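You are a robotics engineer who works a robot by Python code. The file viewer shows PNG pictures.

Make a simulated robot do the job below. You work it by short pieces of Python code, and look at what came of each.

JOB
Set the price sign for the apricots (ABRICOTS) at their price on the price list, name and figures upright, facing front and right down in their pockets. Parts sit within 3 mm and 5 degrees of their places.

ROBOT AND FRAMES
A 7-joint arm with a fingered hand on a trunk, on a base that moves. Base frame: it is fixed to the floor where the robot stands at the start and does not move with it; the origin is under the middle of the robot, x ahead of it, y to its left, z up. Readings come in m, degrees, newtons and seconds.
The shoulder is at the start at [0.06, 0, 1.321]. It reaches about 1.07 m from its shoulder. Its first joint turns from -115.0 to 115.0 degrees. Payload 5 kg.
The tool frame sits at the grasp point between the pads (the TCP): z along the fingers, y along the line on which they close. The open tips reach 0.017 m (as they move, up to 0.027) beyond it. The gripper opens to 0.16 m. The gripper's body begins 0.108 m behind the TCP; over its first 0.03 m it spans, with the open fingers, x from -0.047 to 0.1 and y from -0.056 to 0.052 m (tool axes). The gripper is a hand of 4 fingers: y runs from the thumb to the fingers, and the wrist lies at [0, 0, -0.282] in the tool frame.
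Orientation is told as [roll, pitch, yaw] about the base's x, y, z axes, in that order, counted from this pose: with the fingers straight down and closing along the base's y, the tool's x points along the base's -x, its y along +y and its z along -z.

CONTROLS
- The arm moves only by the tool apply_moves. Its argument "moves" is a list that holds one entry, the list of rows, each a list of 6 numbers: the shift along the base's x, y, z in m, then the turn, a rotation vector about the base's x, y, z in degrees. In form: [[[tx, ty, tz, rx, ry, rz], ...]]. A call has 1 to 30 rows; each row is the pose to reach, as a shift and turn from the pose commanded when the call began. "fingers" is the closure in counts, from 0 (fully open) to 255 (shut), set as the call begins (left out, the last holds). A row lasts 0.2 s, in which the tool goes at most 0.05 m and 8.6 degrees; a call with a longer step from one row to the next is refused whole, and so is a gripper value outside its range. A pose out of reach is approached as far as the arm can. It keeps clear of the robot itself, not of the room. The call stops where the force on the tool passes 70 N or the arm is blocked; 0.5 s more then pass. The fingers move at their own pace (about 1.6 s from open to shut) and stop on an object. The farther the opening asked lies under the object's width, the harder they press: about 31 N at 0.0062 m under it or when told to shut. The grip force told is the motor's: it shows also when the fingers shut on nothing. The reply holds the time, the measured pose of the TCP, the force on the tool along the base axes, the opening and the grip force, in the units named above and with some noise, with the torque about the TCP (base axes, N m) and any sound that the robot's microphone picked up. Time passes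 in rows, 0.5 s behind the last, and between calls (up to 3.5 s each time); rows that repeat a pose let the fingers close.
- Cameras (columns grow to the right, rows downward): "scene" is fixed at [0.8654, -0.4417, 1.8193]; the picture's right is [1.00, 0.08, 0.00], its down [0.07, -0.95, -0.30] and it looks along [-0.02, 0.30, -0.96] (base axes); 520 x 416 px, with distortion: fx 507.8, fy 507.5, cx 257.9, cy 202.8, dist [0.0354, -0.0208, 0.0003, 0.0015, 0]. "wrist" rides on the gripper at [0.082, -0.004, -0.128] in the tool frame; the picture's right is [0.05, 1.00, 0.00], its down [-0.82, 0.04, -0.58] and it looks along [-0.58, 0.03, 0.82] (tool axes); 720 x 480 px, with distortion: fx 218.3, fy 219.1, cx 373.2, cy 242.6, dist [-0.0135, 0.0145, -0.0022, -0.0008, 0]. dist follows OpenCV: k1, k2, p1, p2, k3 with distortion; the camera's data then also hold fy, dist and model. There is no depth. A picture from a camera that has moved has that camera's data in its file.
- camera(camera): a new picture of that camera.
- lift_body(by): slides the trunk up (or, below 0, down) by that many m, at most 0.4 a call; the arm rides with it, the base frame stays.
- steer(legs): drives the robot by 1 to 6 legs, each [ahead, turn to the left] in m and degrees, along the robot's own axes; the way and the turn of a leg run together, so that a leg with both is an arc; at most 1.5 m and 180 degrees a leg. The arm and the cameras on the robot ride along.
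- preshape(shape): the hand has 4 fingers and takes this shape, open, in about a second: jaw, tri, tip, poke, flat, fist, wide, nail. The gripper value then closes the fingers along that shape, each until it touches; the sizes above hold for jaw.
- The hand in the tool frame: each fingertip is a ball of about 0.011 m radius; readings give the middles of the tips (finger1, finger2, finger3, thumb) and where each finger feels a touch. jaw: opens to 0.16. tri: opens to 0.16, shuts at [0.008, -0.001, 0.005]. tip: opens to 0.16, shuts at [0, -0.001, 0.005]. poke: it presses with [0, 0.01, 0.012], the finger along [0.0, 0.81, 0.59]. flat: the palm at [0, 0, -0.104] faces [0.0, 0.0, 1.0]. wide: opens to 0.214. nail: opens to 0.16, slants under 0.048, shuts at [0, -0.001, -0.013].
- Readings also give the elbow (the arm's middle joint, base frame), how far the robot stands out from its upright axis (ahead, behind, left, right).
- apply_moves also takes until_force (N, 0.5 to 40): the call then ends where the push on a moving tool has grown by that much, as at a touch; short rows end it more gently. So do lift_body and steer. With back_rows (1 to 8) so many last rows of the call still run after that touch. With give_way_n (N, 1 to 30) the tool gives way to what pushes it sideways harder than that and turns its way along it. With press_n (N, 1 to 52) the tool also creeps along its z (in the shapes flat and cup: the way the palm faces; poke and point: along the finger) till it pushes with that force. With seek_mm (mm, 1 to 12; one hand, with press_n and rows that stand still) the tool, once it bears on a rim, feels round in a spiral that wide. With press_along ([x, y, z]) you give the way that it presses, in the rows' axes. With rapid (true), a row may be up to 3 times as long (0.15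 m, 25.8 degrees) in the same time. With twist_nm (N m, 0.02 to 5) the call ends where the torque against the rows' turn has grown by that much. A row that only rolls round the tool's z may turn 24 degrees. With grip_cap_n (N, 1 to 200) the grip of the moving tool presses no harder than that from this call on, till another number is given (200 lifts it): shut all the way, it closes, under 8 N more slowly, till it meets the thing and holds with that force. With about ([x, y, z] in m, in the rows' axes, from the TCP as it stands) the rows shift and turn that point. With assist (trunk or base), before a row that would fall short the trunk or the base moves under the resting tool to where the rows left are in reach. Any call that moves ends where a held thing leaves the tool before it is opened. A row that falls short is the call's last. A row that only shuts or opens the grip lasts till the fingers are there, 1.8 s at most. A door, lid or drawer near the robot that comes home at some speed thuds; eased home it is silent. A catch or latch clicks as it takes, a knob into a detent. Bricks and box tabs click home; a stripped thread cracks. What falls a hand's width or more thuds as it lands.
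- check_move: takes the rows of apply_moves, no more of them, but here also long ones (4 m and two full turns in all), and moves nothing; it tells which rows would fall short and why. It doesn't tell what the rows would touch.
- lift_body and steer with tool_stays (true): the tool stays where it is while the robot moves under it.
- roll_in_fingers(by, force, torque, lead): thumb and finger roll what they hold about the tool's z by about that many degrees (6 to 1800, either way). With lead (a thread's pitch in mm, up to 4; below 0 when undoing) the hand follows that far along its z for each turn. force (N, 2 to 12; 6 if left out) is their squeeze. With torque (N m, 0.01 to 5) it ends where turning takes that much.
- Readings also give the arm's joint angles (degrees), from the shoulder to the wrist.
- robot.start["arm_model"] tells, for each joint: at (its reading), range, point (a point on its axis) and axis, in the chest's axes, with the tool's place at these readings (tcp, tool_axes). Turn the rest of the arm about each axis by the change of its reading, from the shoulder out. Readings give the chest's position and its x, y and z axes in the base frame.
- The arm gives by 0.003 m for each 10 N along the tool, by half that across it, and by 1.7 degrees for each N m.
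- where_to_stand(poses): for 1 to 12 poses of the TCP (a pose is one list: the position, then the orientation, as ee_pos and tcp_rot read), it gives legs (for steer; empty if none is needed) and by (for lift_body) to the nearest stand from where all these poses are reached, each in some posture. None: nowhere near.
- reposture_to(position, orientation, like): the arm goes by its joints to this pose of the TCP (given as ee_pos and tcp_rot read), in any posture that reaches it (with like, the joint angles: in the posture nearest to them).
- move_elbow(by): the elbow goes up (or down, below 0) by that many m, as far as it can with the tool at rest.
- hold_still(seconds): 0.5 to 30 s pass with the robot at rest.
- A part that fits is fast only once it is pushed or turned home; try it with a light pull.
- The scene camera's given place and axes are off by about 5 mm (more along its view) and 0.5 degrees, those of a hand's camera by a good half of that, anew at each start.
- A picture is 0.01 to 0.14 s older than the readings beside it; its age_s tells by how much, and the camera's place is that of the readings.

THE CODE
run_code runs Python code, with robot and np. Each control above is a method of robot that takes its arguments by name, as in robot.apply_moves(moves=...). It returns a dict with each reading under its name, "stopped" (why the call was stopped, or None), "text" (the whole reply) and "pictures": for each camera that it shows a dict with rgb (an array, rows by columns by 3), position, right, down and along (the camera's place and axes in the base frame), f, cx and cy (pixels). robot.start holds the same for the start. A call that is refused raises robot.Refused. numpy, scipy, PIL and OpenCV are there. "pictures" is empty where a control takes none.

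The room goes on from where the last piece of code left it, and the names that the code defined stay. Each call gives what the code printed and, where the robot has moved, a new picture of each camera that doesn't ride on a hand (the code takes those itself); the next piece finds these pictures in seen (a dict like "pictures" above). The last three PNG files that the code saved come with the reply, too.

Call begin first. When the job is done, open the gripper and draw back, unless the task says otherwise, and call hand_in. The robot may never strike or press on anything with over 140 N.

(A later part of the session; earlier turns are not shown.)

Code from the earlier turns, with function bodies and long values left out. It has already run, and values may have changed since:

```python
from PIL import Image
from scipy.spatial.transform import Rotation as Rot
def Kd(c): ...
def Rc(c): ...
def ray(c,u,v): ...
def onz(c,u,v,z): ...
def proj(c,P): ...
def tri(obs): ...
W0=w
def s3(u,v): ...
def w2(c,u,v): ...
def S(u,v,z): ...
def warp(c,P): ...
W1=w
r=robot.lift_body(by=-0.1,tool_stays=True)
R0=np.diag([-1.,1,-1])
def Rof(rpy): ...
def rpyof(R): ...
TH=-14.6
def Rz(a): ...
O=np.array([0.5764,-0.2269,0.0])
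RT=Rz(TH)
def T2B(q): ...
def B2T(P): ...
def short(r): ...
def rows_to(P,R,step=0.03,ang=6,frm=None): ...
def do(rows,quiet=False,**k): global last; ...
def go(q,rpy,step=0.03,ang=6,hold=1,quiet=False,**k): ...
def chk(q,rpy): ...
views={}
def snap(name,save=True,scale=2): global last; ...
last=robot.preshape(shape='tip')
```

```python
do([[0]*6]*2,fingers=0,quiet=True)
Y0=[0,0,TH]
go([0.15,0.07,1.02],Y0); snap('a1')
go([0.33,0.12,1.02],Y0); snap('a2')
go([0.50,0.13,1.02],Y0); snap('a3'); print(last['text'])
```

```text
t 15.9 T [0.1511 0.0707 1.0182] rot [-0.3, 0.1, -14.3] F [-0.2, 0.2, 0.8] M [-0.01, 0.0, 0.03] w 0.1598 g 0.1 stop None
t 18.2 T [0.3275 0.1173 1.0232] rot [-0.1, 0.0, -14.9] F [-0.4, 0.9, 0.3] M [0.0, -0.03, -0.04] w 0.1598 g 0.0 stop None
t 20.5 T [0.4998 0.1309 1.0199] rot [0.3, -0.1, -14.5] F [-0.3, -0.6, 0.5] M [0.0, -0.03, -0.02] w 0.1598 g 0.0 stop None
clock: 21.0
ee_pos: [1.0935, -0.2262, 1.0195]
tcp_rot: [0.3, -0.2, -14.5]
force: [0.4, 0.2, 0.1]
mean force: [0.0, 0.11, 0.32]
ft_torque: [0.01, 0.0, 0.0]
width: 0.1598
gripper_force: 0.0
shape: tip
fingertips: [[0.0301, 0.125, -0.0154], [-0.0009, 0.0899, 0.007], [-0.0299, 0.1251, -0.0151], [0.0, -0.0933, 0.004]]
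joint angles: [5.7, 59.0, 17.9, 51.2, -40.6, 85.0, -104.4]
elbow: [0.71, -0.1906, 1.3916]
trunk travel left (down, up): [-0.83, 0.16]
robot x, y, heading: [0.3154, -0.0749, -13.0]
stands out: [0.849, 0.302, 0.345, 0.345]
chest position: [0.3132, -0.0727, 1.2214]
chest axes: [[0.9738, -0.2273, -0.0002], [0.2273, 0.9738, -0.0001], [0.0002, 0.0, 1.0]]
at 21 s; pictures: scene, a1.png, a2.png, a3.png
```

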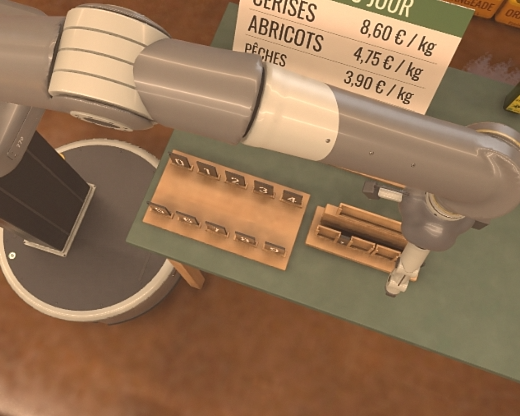

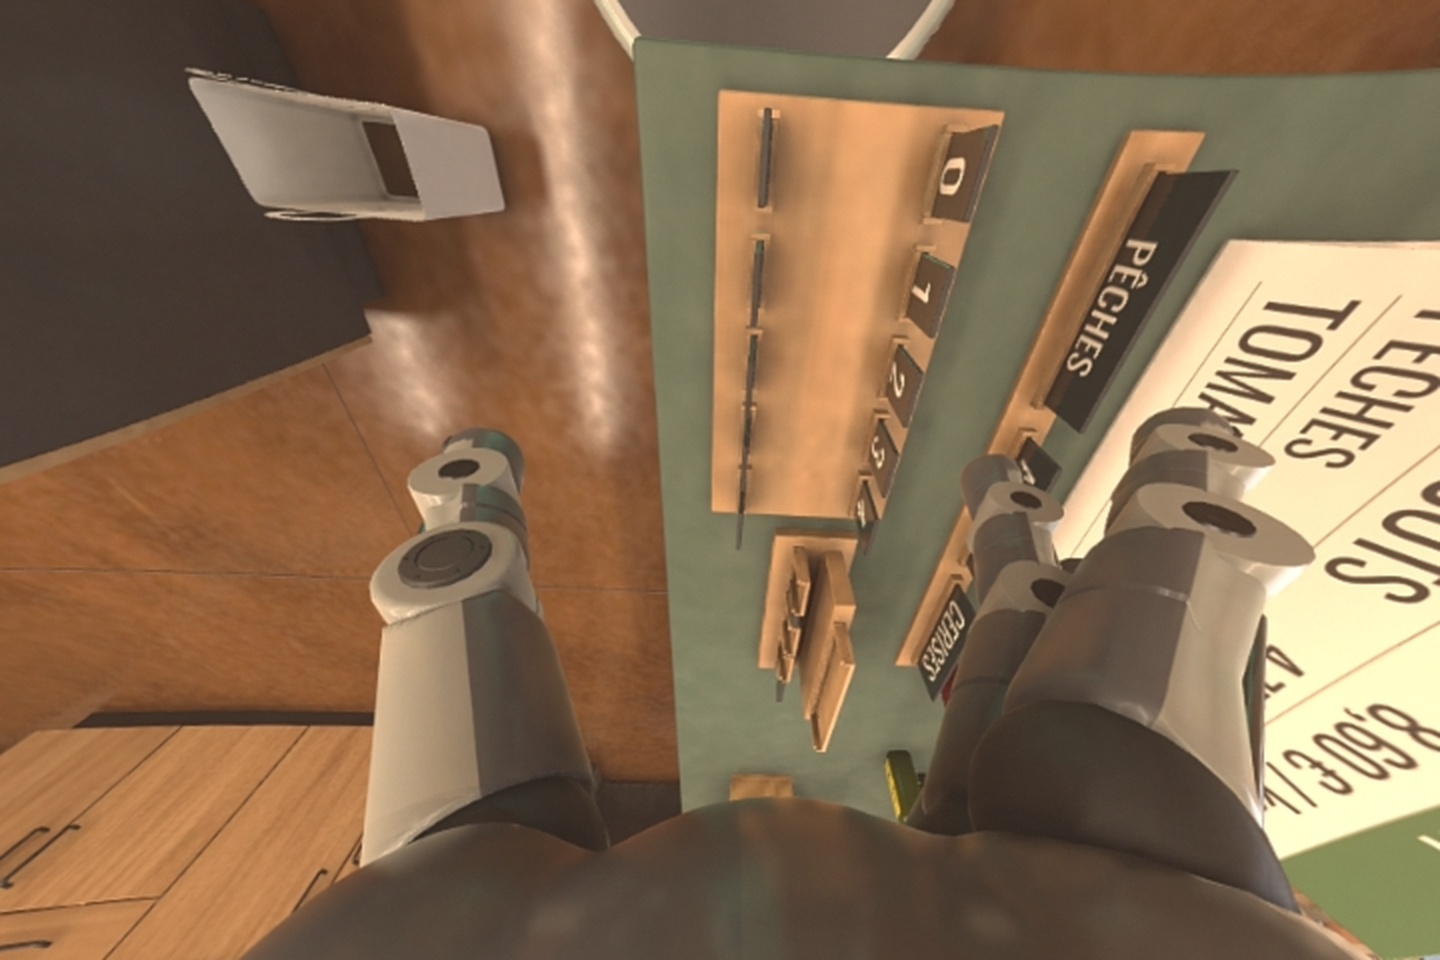

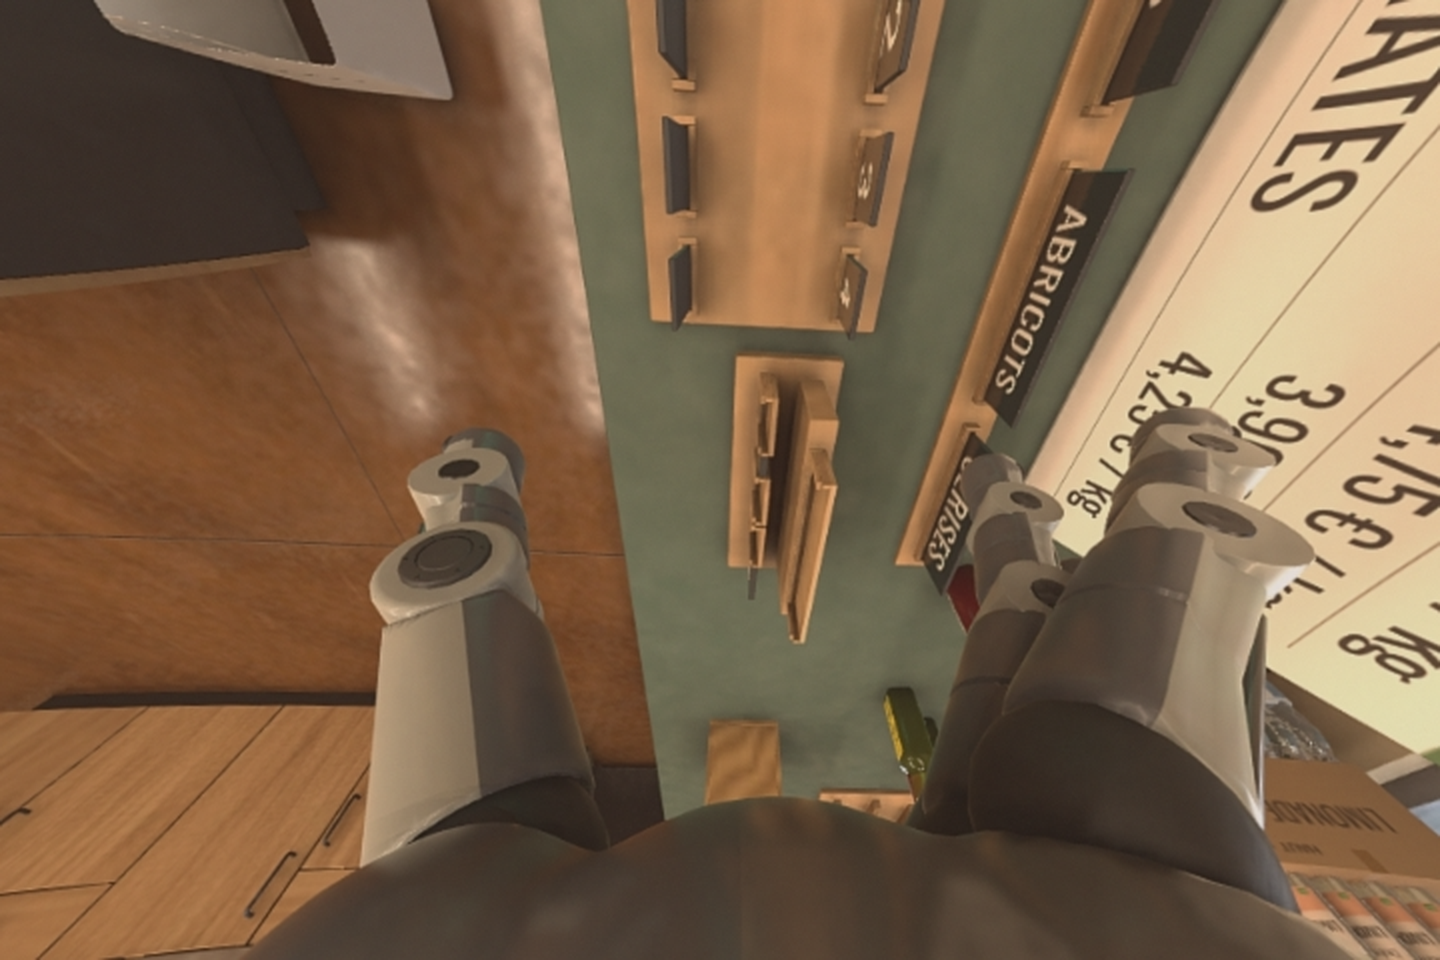

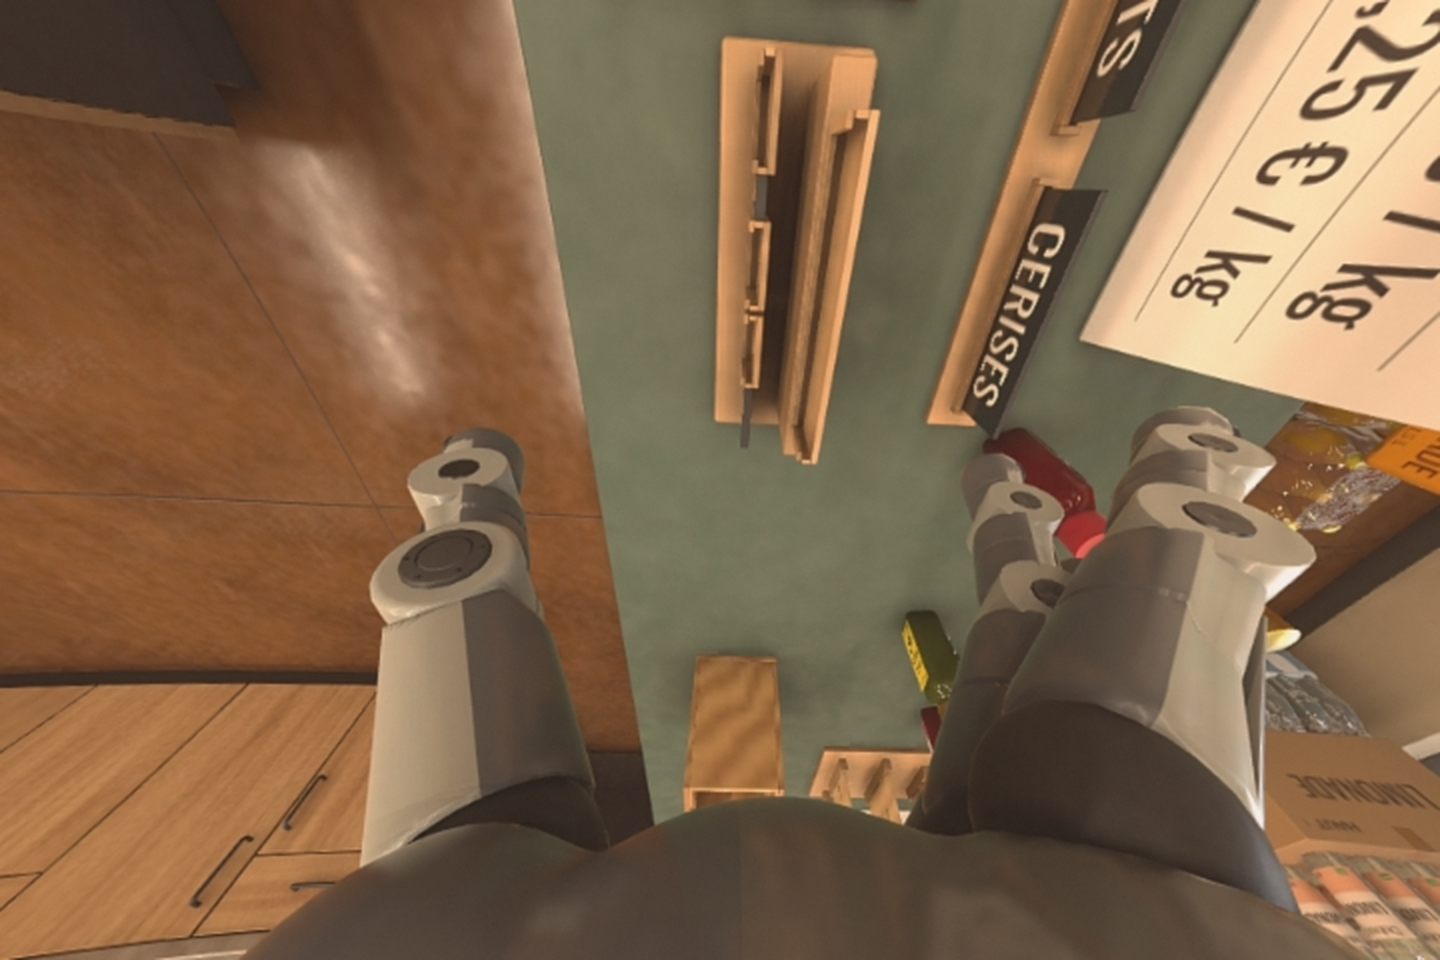

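```python
def TT(name,*obs):
    X,res=tri([w2(views[n],u,v) for n,u,v in obs]); print(name,B2T(X),[list(map(float,x)) for x in res]); return B2T(X)
TT('name back top near',('a1',855,663),('a2',835,486),('a3',878,111))
TT('name back top far',('a1',826,750),('a2',804,641),('a3',816,462))
TT('sign FL',('a1',776,530),('a2',737,354),('a3',723,38))
TT('sign FR',('a1',758,667),('a2',728,566),('a3',715,420))
TT('step top near back',('a1',855,604),('a2',838,420),('a3',877,57))
TT('d1 back top near',('a1',810,581),('a2',778,394),('a3',782,50))
TT('rack FR',('a1',712,511),('a2',651,320))
TT('abr top near',('a1',1061,469),('a2',1133,170))
TT('abr top far',('a2',1012,427),('a3',1135,115))
TT('list BR',('a2',1026,478),('a3',1081,339))
TT('t4 top far',('a1',866,553),('a2',852,338))
TT('t9 top far',('a1',739,548),('a2',674,329))
def crop(name,box,s=6,out=None):
    im=Image.fromarray(views[name]['rgb']).crop(box); im=im.resize((im.width*s,im.height*s),Image.BICUBIC); im.save(out or name+'c.png'); return im
crop('a3',(340,10,460,240),6)
```

```text
name back top near [0.3977 0.1747 0.9328] [[0.1, 0.4], [0.5, -0.6], [-1.0, 0.7]]
name back top far [0.5514 0.1746 0.9338] [[-0.1, 0.1], [0.2, -0.1], [-0.1, 0.0]]
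sign FL [0.3613 0.1112 0.8099] [[0.2, 0.3], [0.1, -0.8], [-0.4, 0.8]]
sign FR [0.587  0.1093 0.8188] [[0.4, -0.0], [0.0, -0.1], [-0.8, 0.2]]
step top near back [0.3763 0.1801 0.8878] [[0.5, 0.2], [0.1, -0.3], [-1.3, 0.6]]
d1 back top near [0.3717 0.141  0.8651] [[0.2, -0.5], [-0.0, 0.9], [-0.4, -0.9]]
rack FR [0.3401 0.0458 0.8093] [[-0.1, 0.0], [0.1, -0.0]]
abr top near [0.2382 0.3137 0.8678] [[0.2, 0.0], [-0.3, 0.1]]
abr top far [0.3872 0.3143 0.8669] [[1.2, 0.3], [-2.0, 0.1]]
list BR [0.5352 0.4724 0.7048] [[0.1, 0.0], [-0.2, -0.0]]
t4 top far [0.3279 0.1827 0.8724] [[0.4, -0.0], [-0.5, 0.1]]
t9 top far [0.3272 0.0727 0.8737] [[-0.2, 0.1], [0.2, -0.1]]
at 21 s; pictures: a3c.png
```

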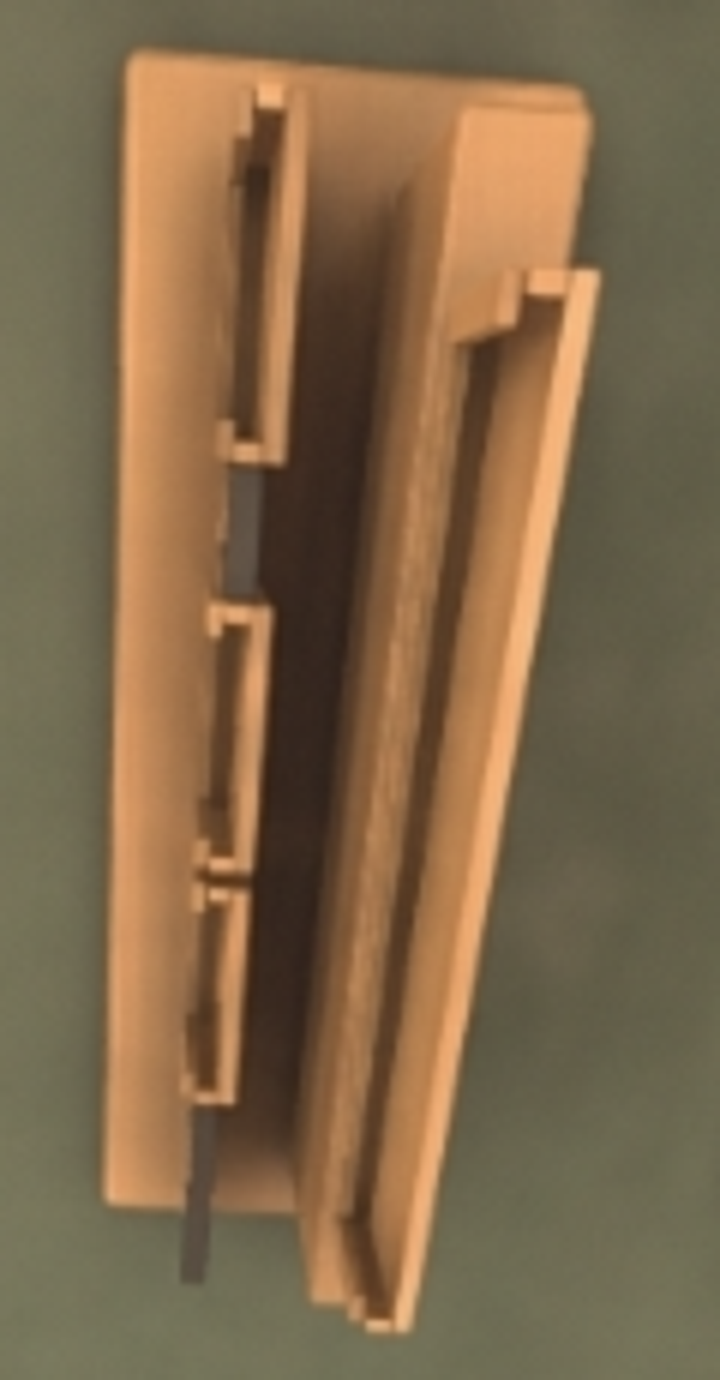

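```python
go([0.53,0.137,0.94],Y0); snap('b3',save=False)
go([0.47,0.137,0.93],Y0); snap('b2')
go([0.41,0.137,0.93],Y0); snap('b1')
go([0.47,0.06,0.95],Y0); snap('b4')
```

```text
t 22.1 T [0.5291 0.1353 0.9423] rot [0.0, 0.2, -14.4] F [-0.3, 1.0, 0.9] M [-0.02, -0.04, -0.03] w 0.1598 g 0.0 stop None
t 23.7 T [0.4703 0.1397 0.9303] rot [-0.1, 0.1, -14.9] F [-0.1, -0.3, -0.1] M [-0.02, 0.01, 0.02] w 0.1598 g 0.1 stop None
t 25.3 T [0.4104 0.1381 0.931 ] rot [0.1, -0.2, -14.5] F [-0.1, 0.6, -0.1] M [0.03, -0.01, -0.02] w 0.1598 g 0.1 stop None
t 27.2 T [0.4717 0.0583 0.9487] rot [0.2, -0.1, -14.5] F [-0.3, -0.3, -0.9] M [0.0, -0.02, 0.01] w 0.1597 g 0.0 stop None
at 28 s; pictures: scene, b2.png, b1.png, b4.png
```

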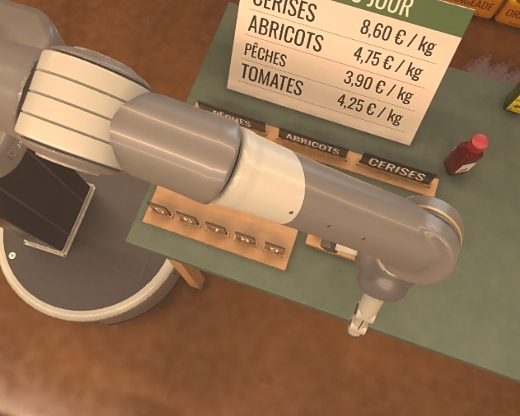

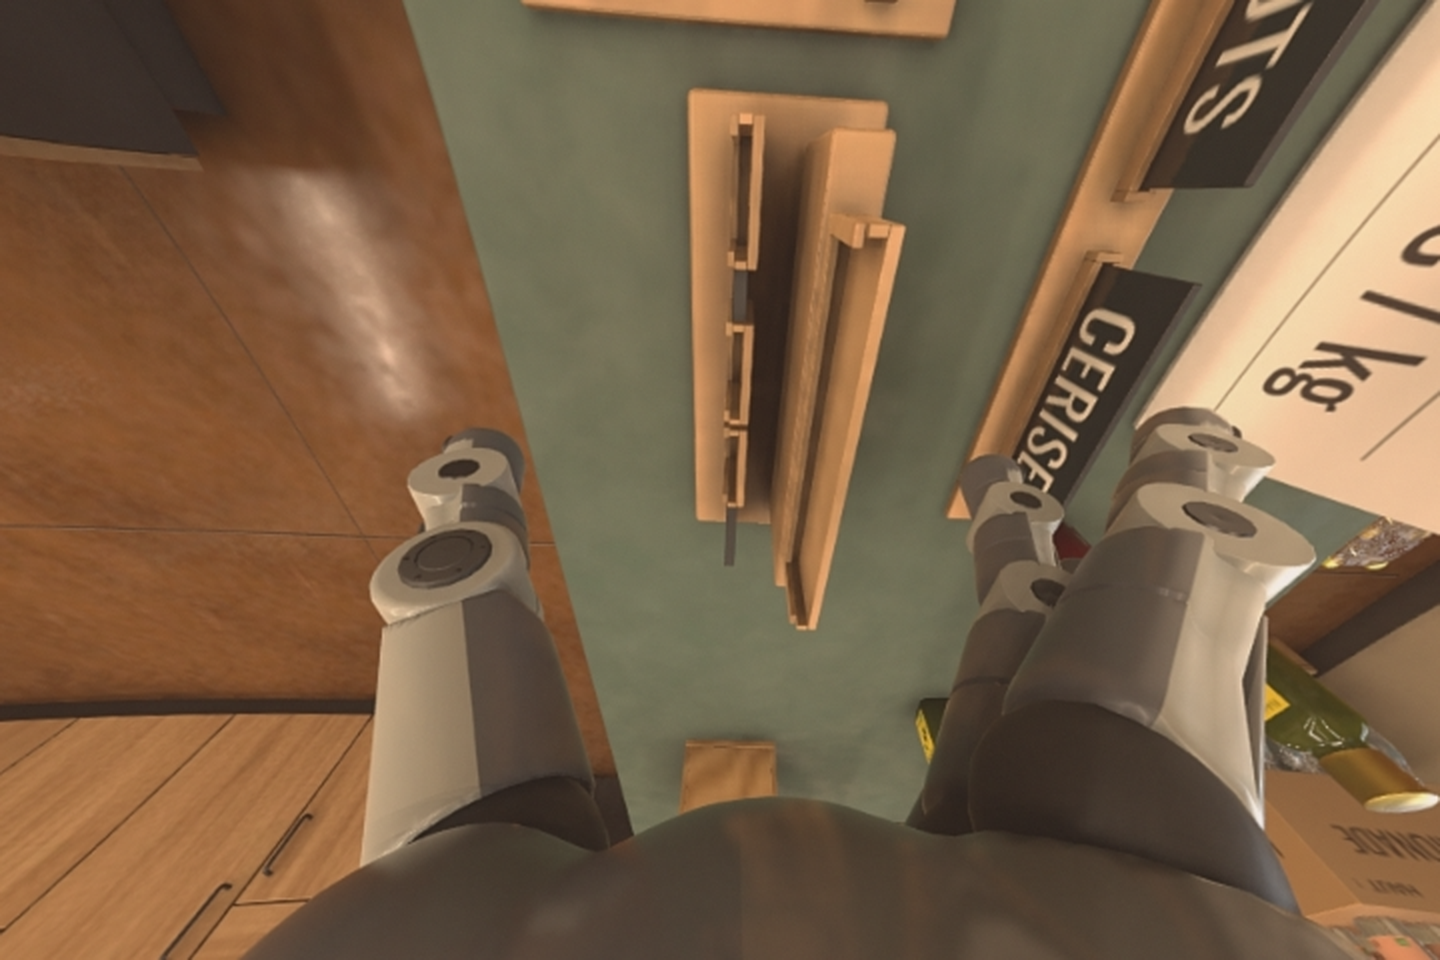

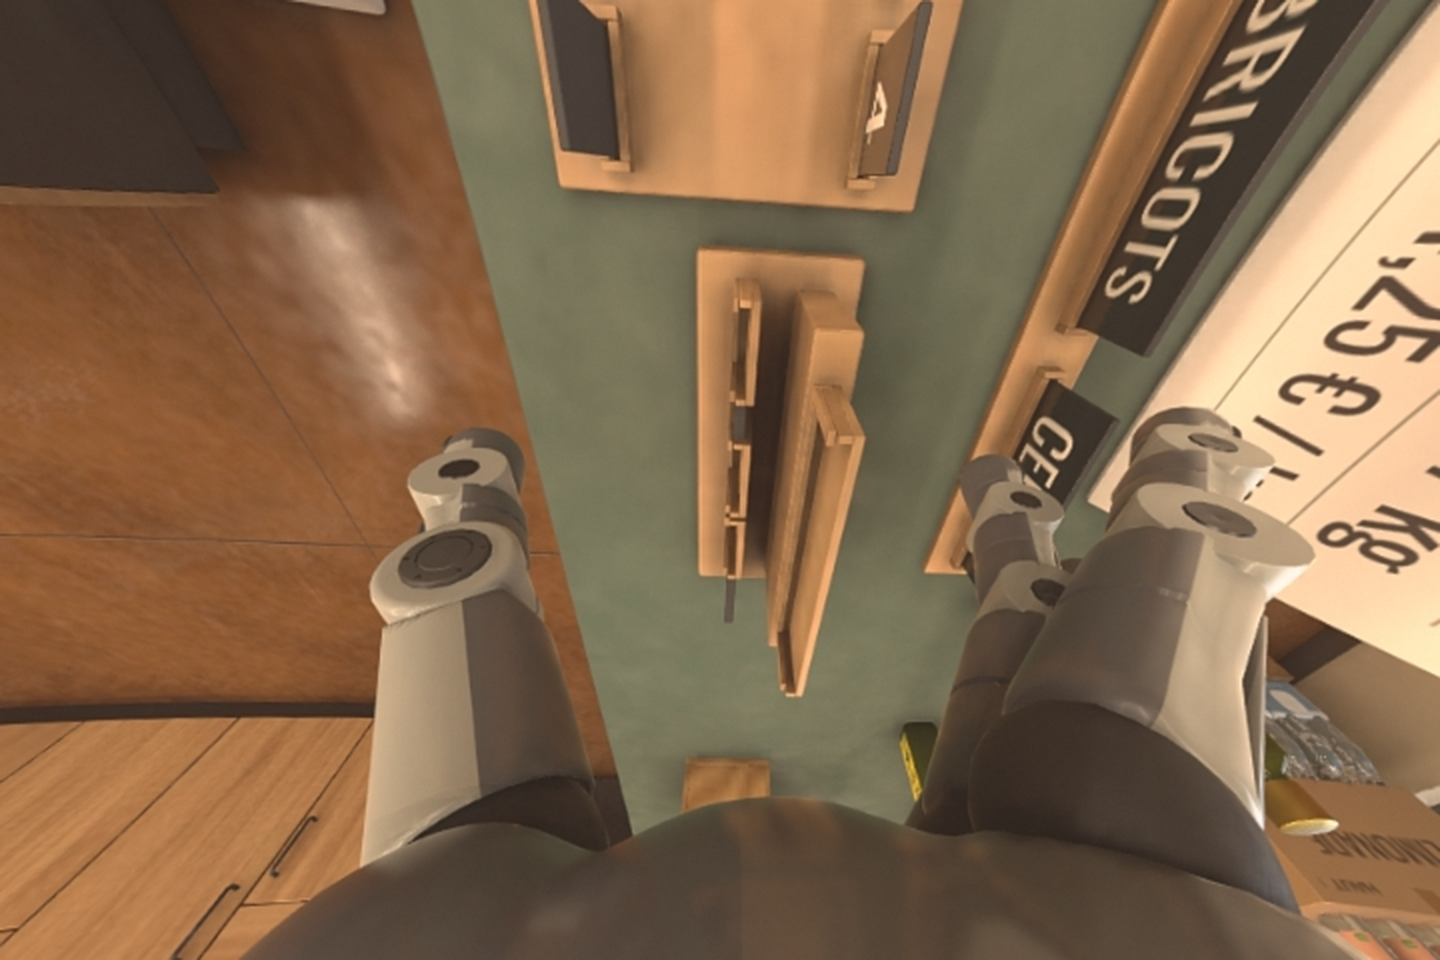

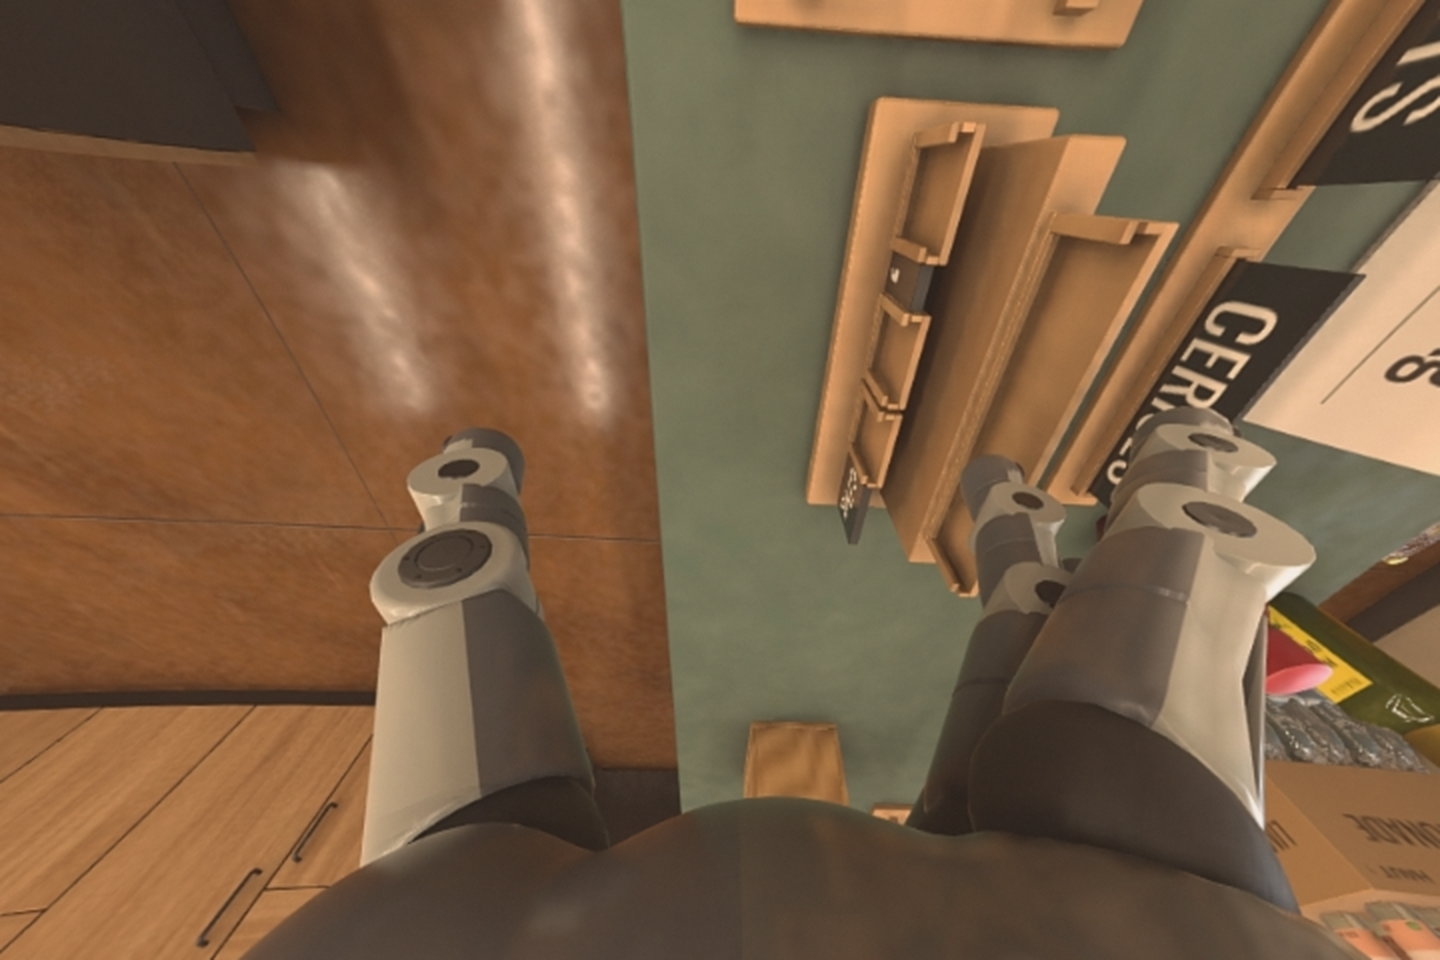

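```python
go([0.48,0.03,0.96],[0,0,TH+55]); 
go([0.48,0.04,0.92],[0,0,TH+55]); snap('c1'); print(last['joint angles'])
go([0.30,0.03,0.95],[0,0,TH+55]); snap('c2'); print(last['joint angles'])
```

```text
t 30.1 T [0.4781 0.0318 0.9578] rot [-0.2, 0.0, 40.6] F [-0.1, 1.0, -0.4] M [0.02, -0.04, 0.04] w 0.1597 g 0.0 stop None
t 31.0 T [0.4811 0.039  0.9236] rot [0.0, 0.2, 40.0] F [-0.3, 0.8, 0.7] M [-0.01, 0.0, -0.03] w 0.1597 g 0.1 stop None
[18.2, 64.0, 26.8, 59.7, -47.8, 72.9, -155.3]
t 33.5 T [0.2977 0.0281 0.9478] rot [0.1, 0.0, 40.5] F [-0.6, -1.0, 0.3] M [0.0, 0.04, 0.0] w 0.1597 g 0.0 stop None
[32.5, 40.4, 31.9, 105.3, -43.1, 50.4, -141.3]
at 34 s; pictures: scene, c1.png, c2.png
```

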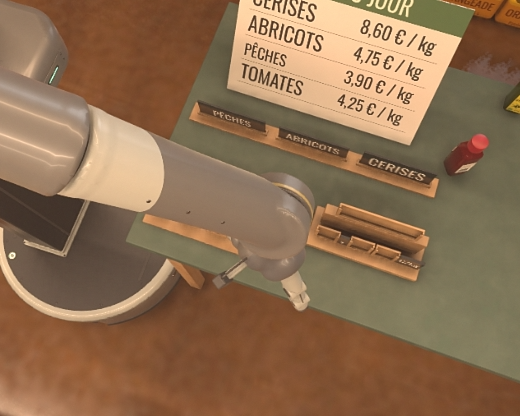

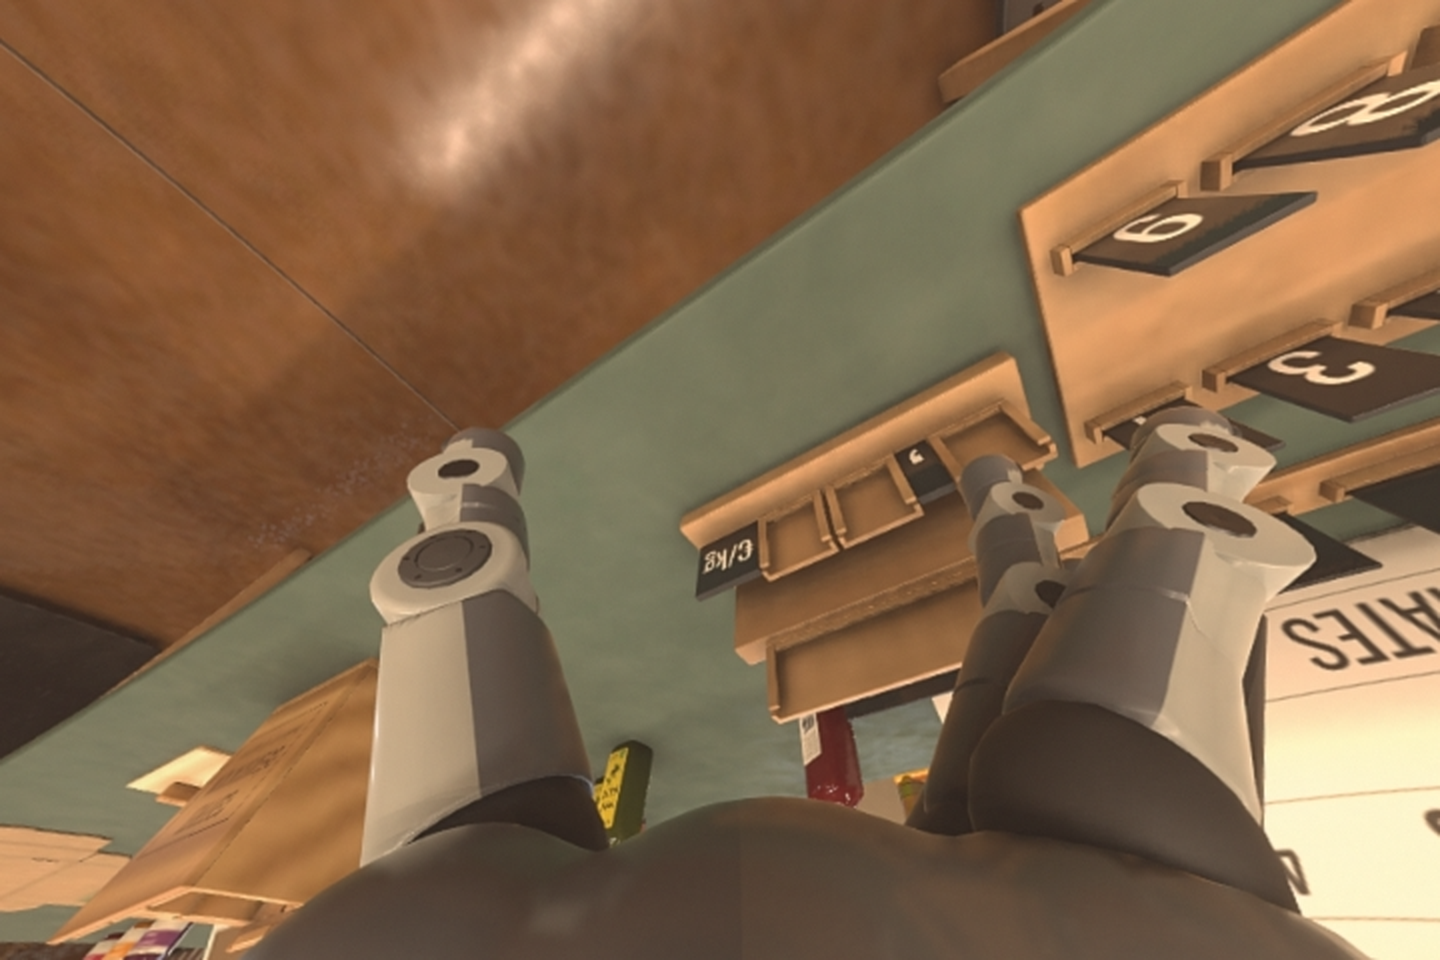

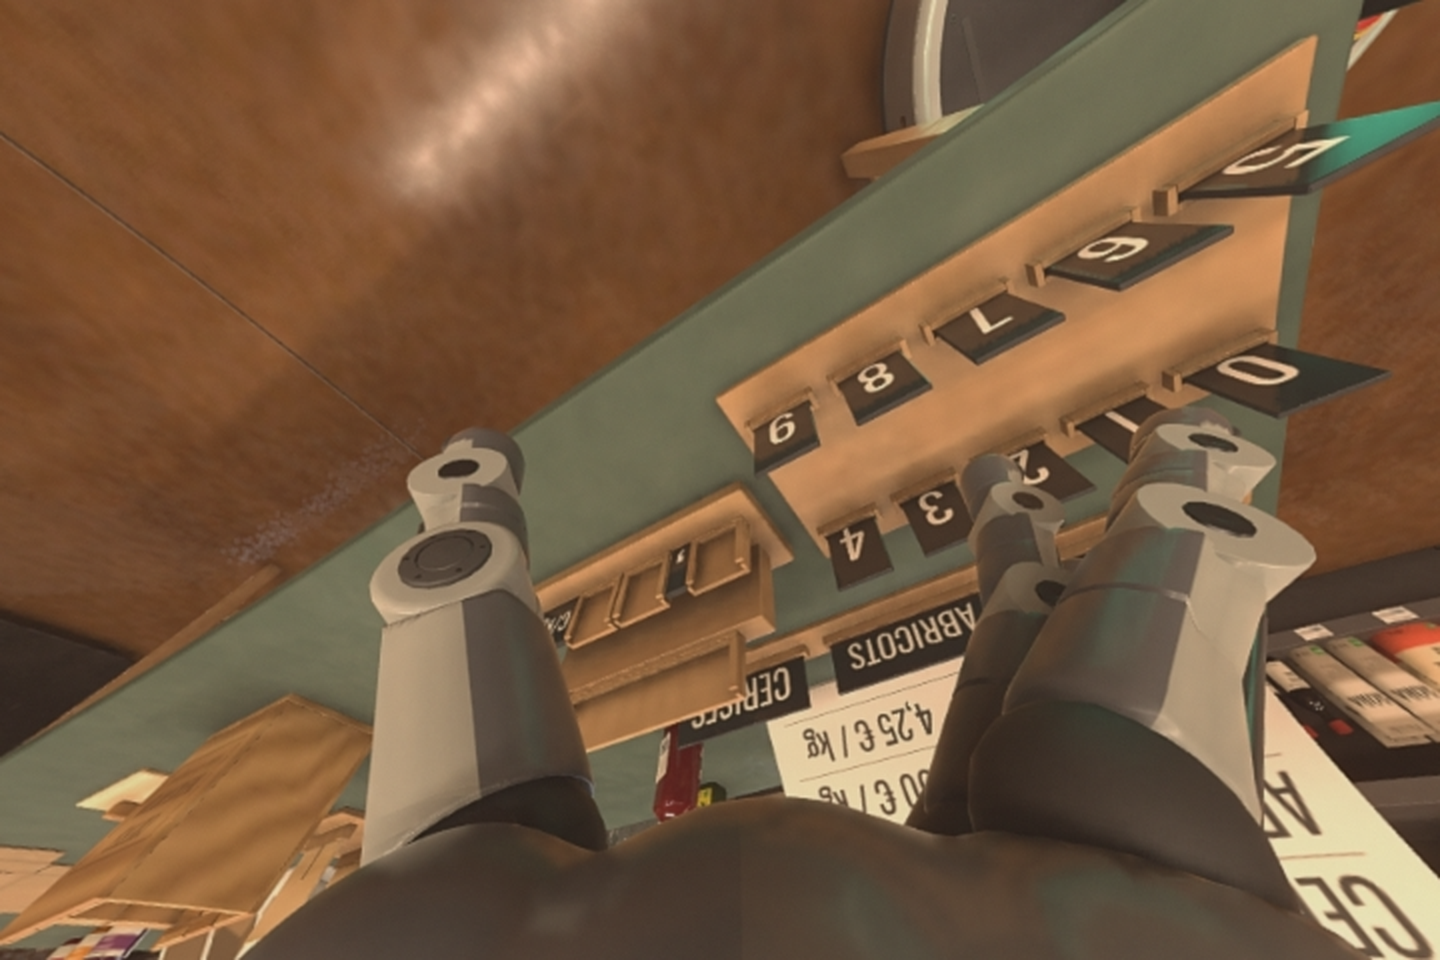

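```python
go([0.30,0.06,1.0],[0,0,TH],ang=8)
go([0.30,0.06,1.0],[0,0,TH-90],ang=8)
Y1=[0,0,TH+180]
go([0.30,0.10,1.0],Y1,ang=8); print(last['joint angles'])
go([0.25,0.13,0.95],Y1); snap('d1')
go([0.40,0.137,0.96],Y1); snap('d2',save=False)
go([0.47,0.137,0.94],Y1); snap('d3')
go([0.47,0.07,0.95],Y1); snap('d4'); print(last['joint angles'])
```

```text
t 35.7 T [0.3027 0.0621 1.0002] rot [0.1, -0.1, -14.9] F [-0.4, -0.4, -1.5] M [-0.01, 0.04, -0.01] w 0.1597 g 0.1 stop None
t 38.6 T [0.2986 0.0605 0.9991] rot [-0.1, 0.1, -104.4] F [0.0, -0.3, 0.6] M [-0.01, 0.0, -0.03] w 0.1597 g 0.1 stop None
t 41.5 T [0.3008 0.0986 1.0009] rot [-0.4, 0.1, 165.4] F [0.2, -0.3, -0.5] M [0.01, -0.02, 0.02] w 0.1597 g 0.1 stop None
[-14.0, 31.5, -17.7, 105.1, -0.6, 53.0, 66.7]
t 42.7 T [0.2522 0.1301 0.9511] rot [0.3, -0.2, 165.5] F [0.1, -0.1, -0.1] M [0.04, 0.01, 0.0] w 0.1597 g 0.1 stop None
t 44.8 T [0.3981 0.1357 0.9593] rot [0.2, -0.2, 165.5] F [0.1, 0.2, 0.2] M [-0.02, 0.01, -0.02] w 0.1597 g 0.1 stop None
t 46.5 T [0.4702 0.1375 0.9399] rot [0.2, 0.1, 165.5] F [0.1, -0.6, 0.5] M [0.01, 0.01, -0.02] w 0.1597 g 0.1 stop None
t 48.2 T [0.4723 0.07   0.9509] rot [-0.3, 0.0, 165.4] F [0.4, -0.1, 0.1] M [0.0, -0.01, 0.01] w 0.1597 g 0.1 stop None
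[-5.8, 58.3, -16.4, 63.2, -3.4, 71.4, 60.5]
at 49 s; pictures: scene, d1.png, d3.png, d4.png
```

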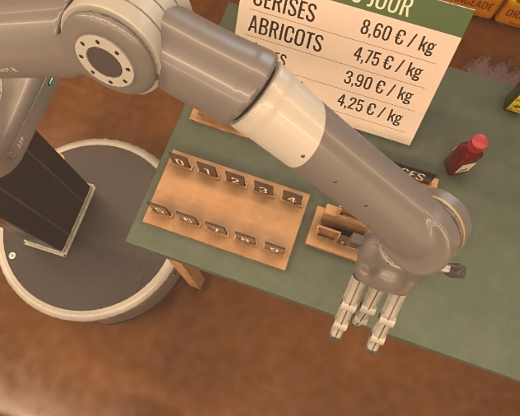

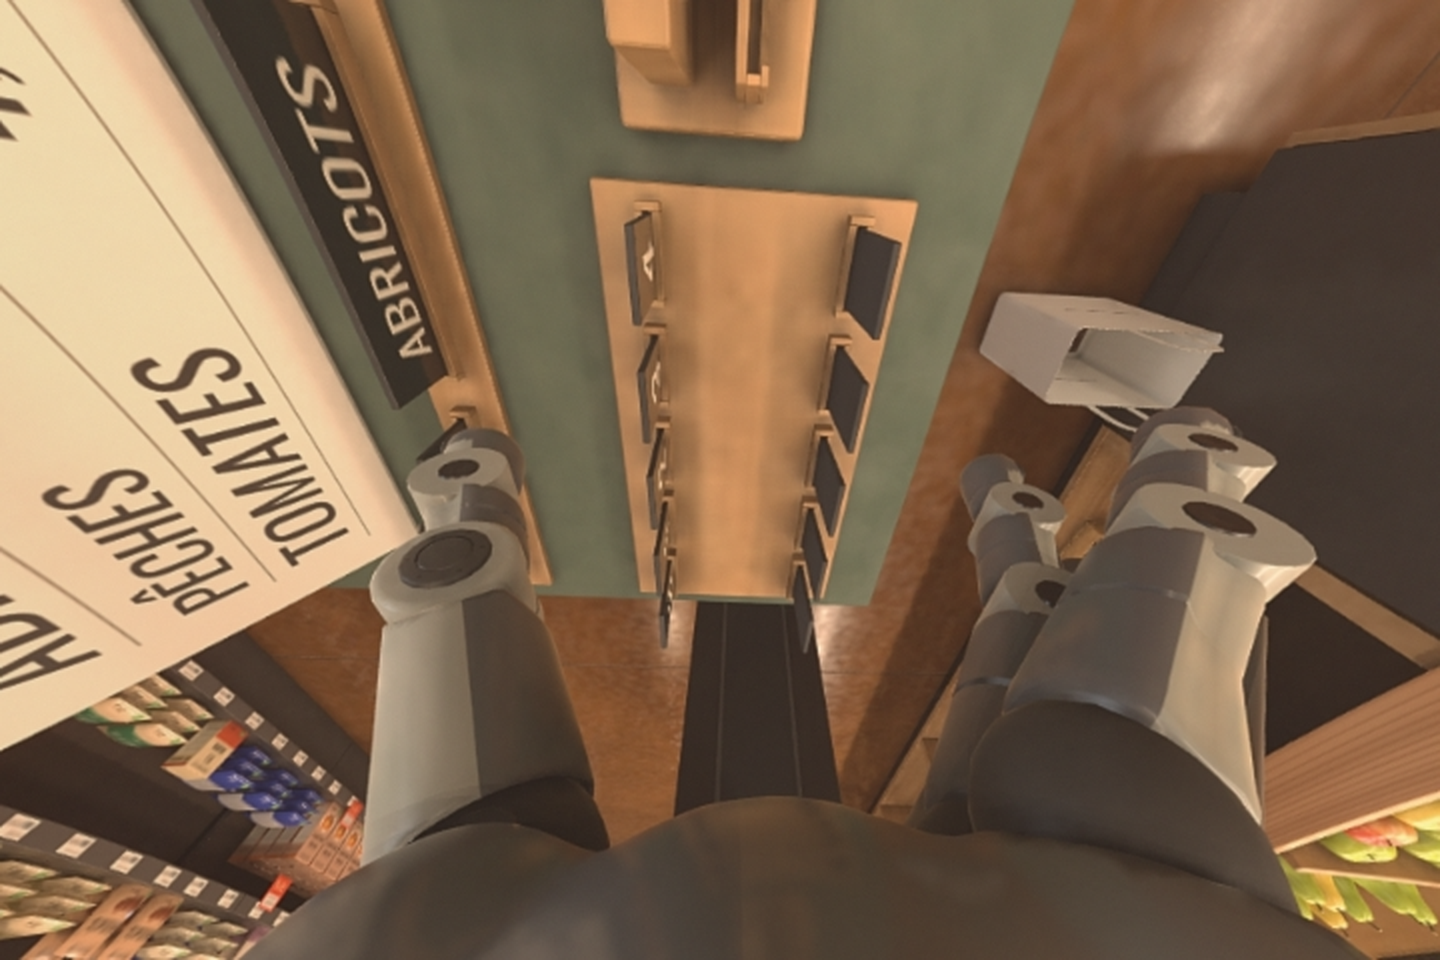

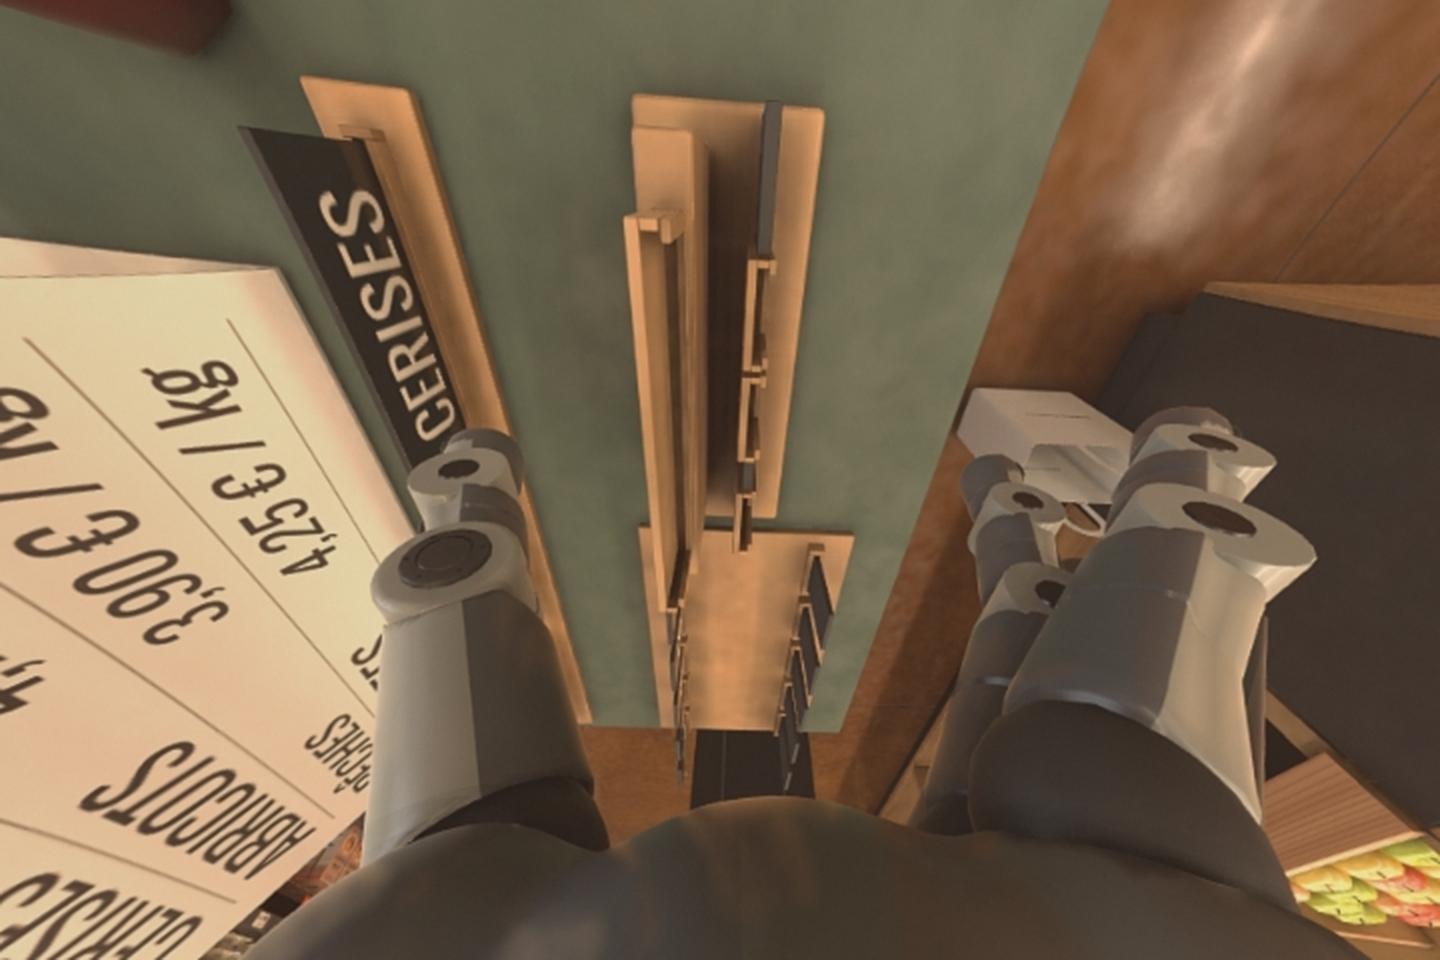

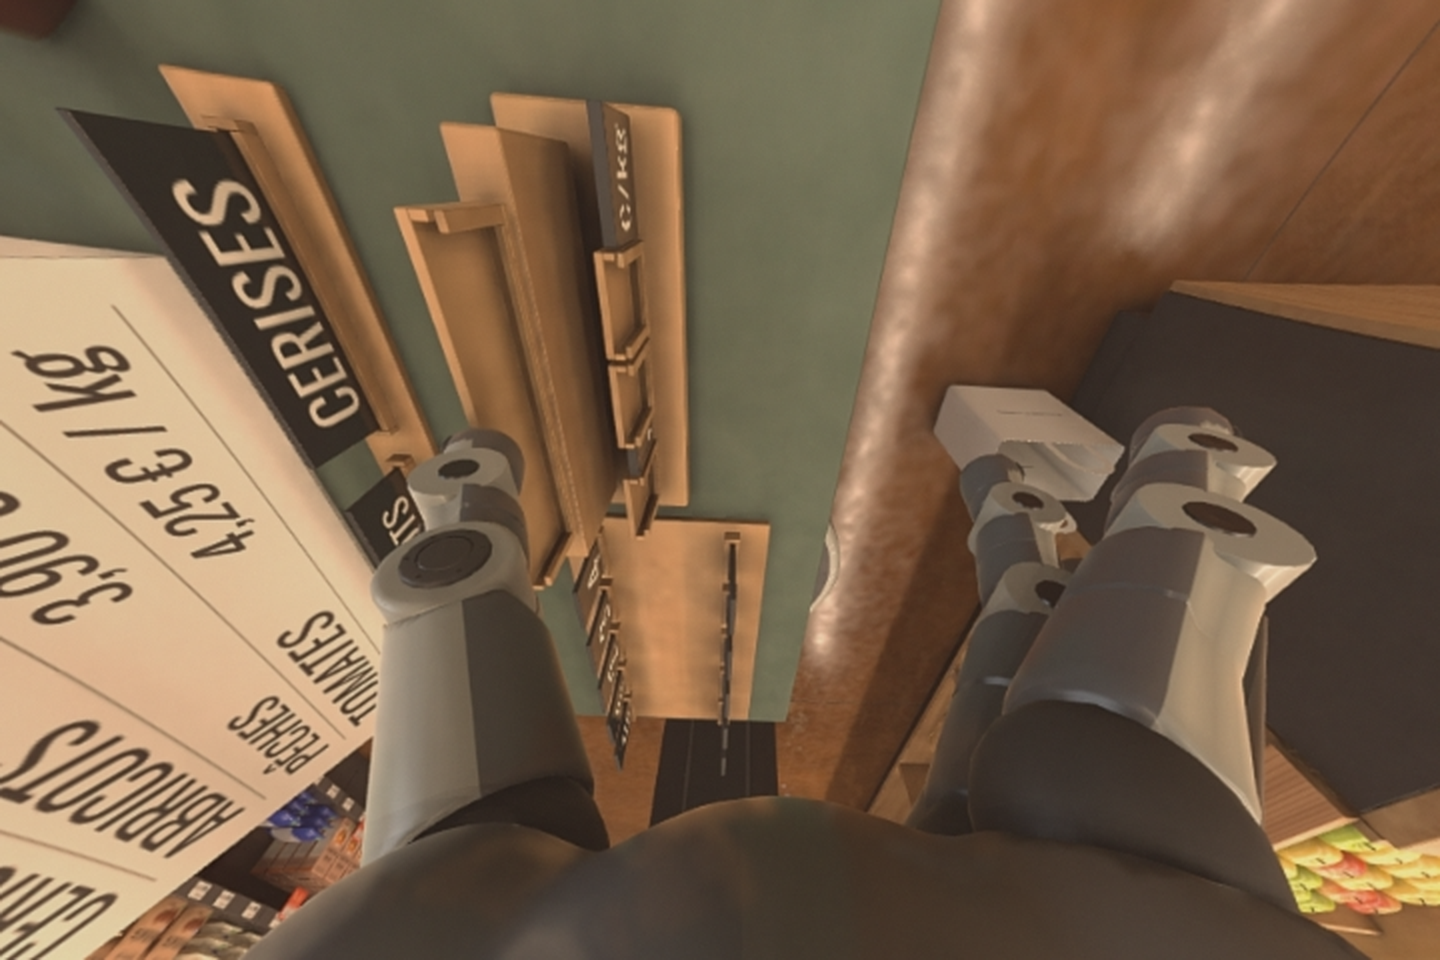

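```python
from PIL import ImageDraw
def crop(name,box,s=6,out=None,grid=10,pts=None,segs=None,cam=None,gamma=1.0):
    a=views[name]['rgb']
    if gamma!=1: a=(255*(a/255.)**gamma).astype('u1')
    im=Image.fromarray(a).crop(box); im=im.resize((im.width*s,im.height*s),Image.BICUBIC)
    d=ImageDraw.Draw(im)
    f=lambda u,v:((u-box[0]+.5)*s-.5,(v-box[1]+.5)*s-.5)
    if grid:
        for u in range(-(-box[0]//grid)*grid,box[2],grid):
            x,_=f(u,0); d.line([x,0,x,6],fill=(0,255,255)); d.text((x+2,6),str(u),fill=(0,255,255))
        for v in range(-(-box[1]//grid)*grid,box[3],grid):
            _,y=f(0,v); d.line([0,y,6,y],fill=(0,255,255)); d.text((8,y-5),str(v),fill=(0,255,255))
    c=cam or views[name]
    if pts is not None:
        for u,v in proj(c,T2B(pts)):
            x,y=f(u,v); d.ellipse([x-2,y-2,x+2,y+2],fill=(0,255,0))
    if segs is not None:
        for A,B in segs:
            uv=proj(c,T2B(np.linspace(A,B,8))); d.line([f(*x) for x in uv],fill=(0,255,0))
    if out: im.save(out)
    return im
def hcat(ims,out):
    W=sum(i.width for i in ims);H=max(i.height for i in ims); o=Image.new('RGB',(W,H)); x=0
    for i in ims: o.paste(i,(x,0)); x+=i.width
    o.save(out)
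hcat([crop('b2',(350,45,400,185),9),crop('b4',(430,45,510,185),9)],'k1.png')
hcat([crop('d3',(355,115,405,255),9),crop('d4',(280,115,345,255),9)],'k2.png')
crop('c1',(335,170,540,365),7,'k3.png')
```

```text
at 49 s; pictures: k1.png, k2.png, k3.png
```

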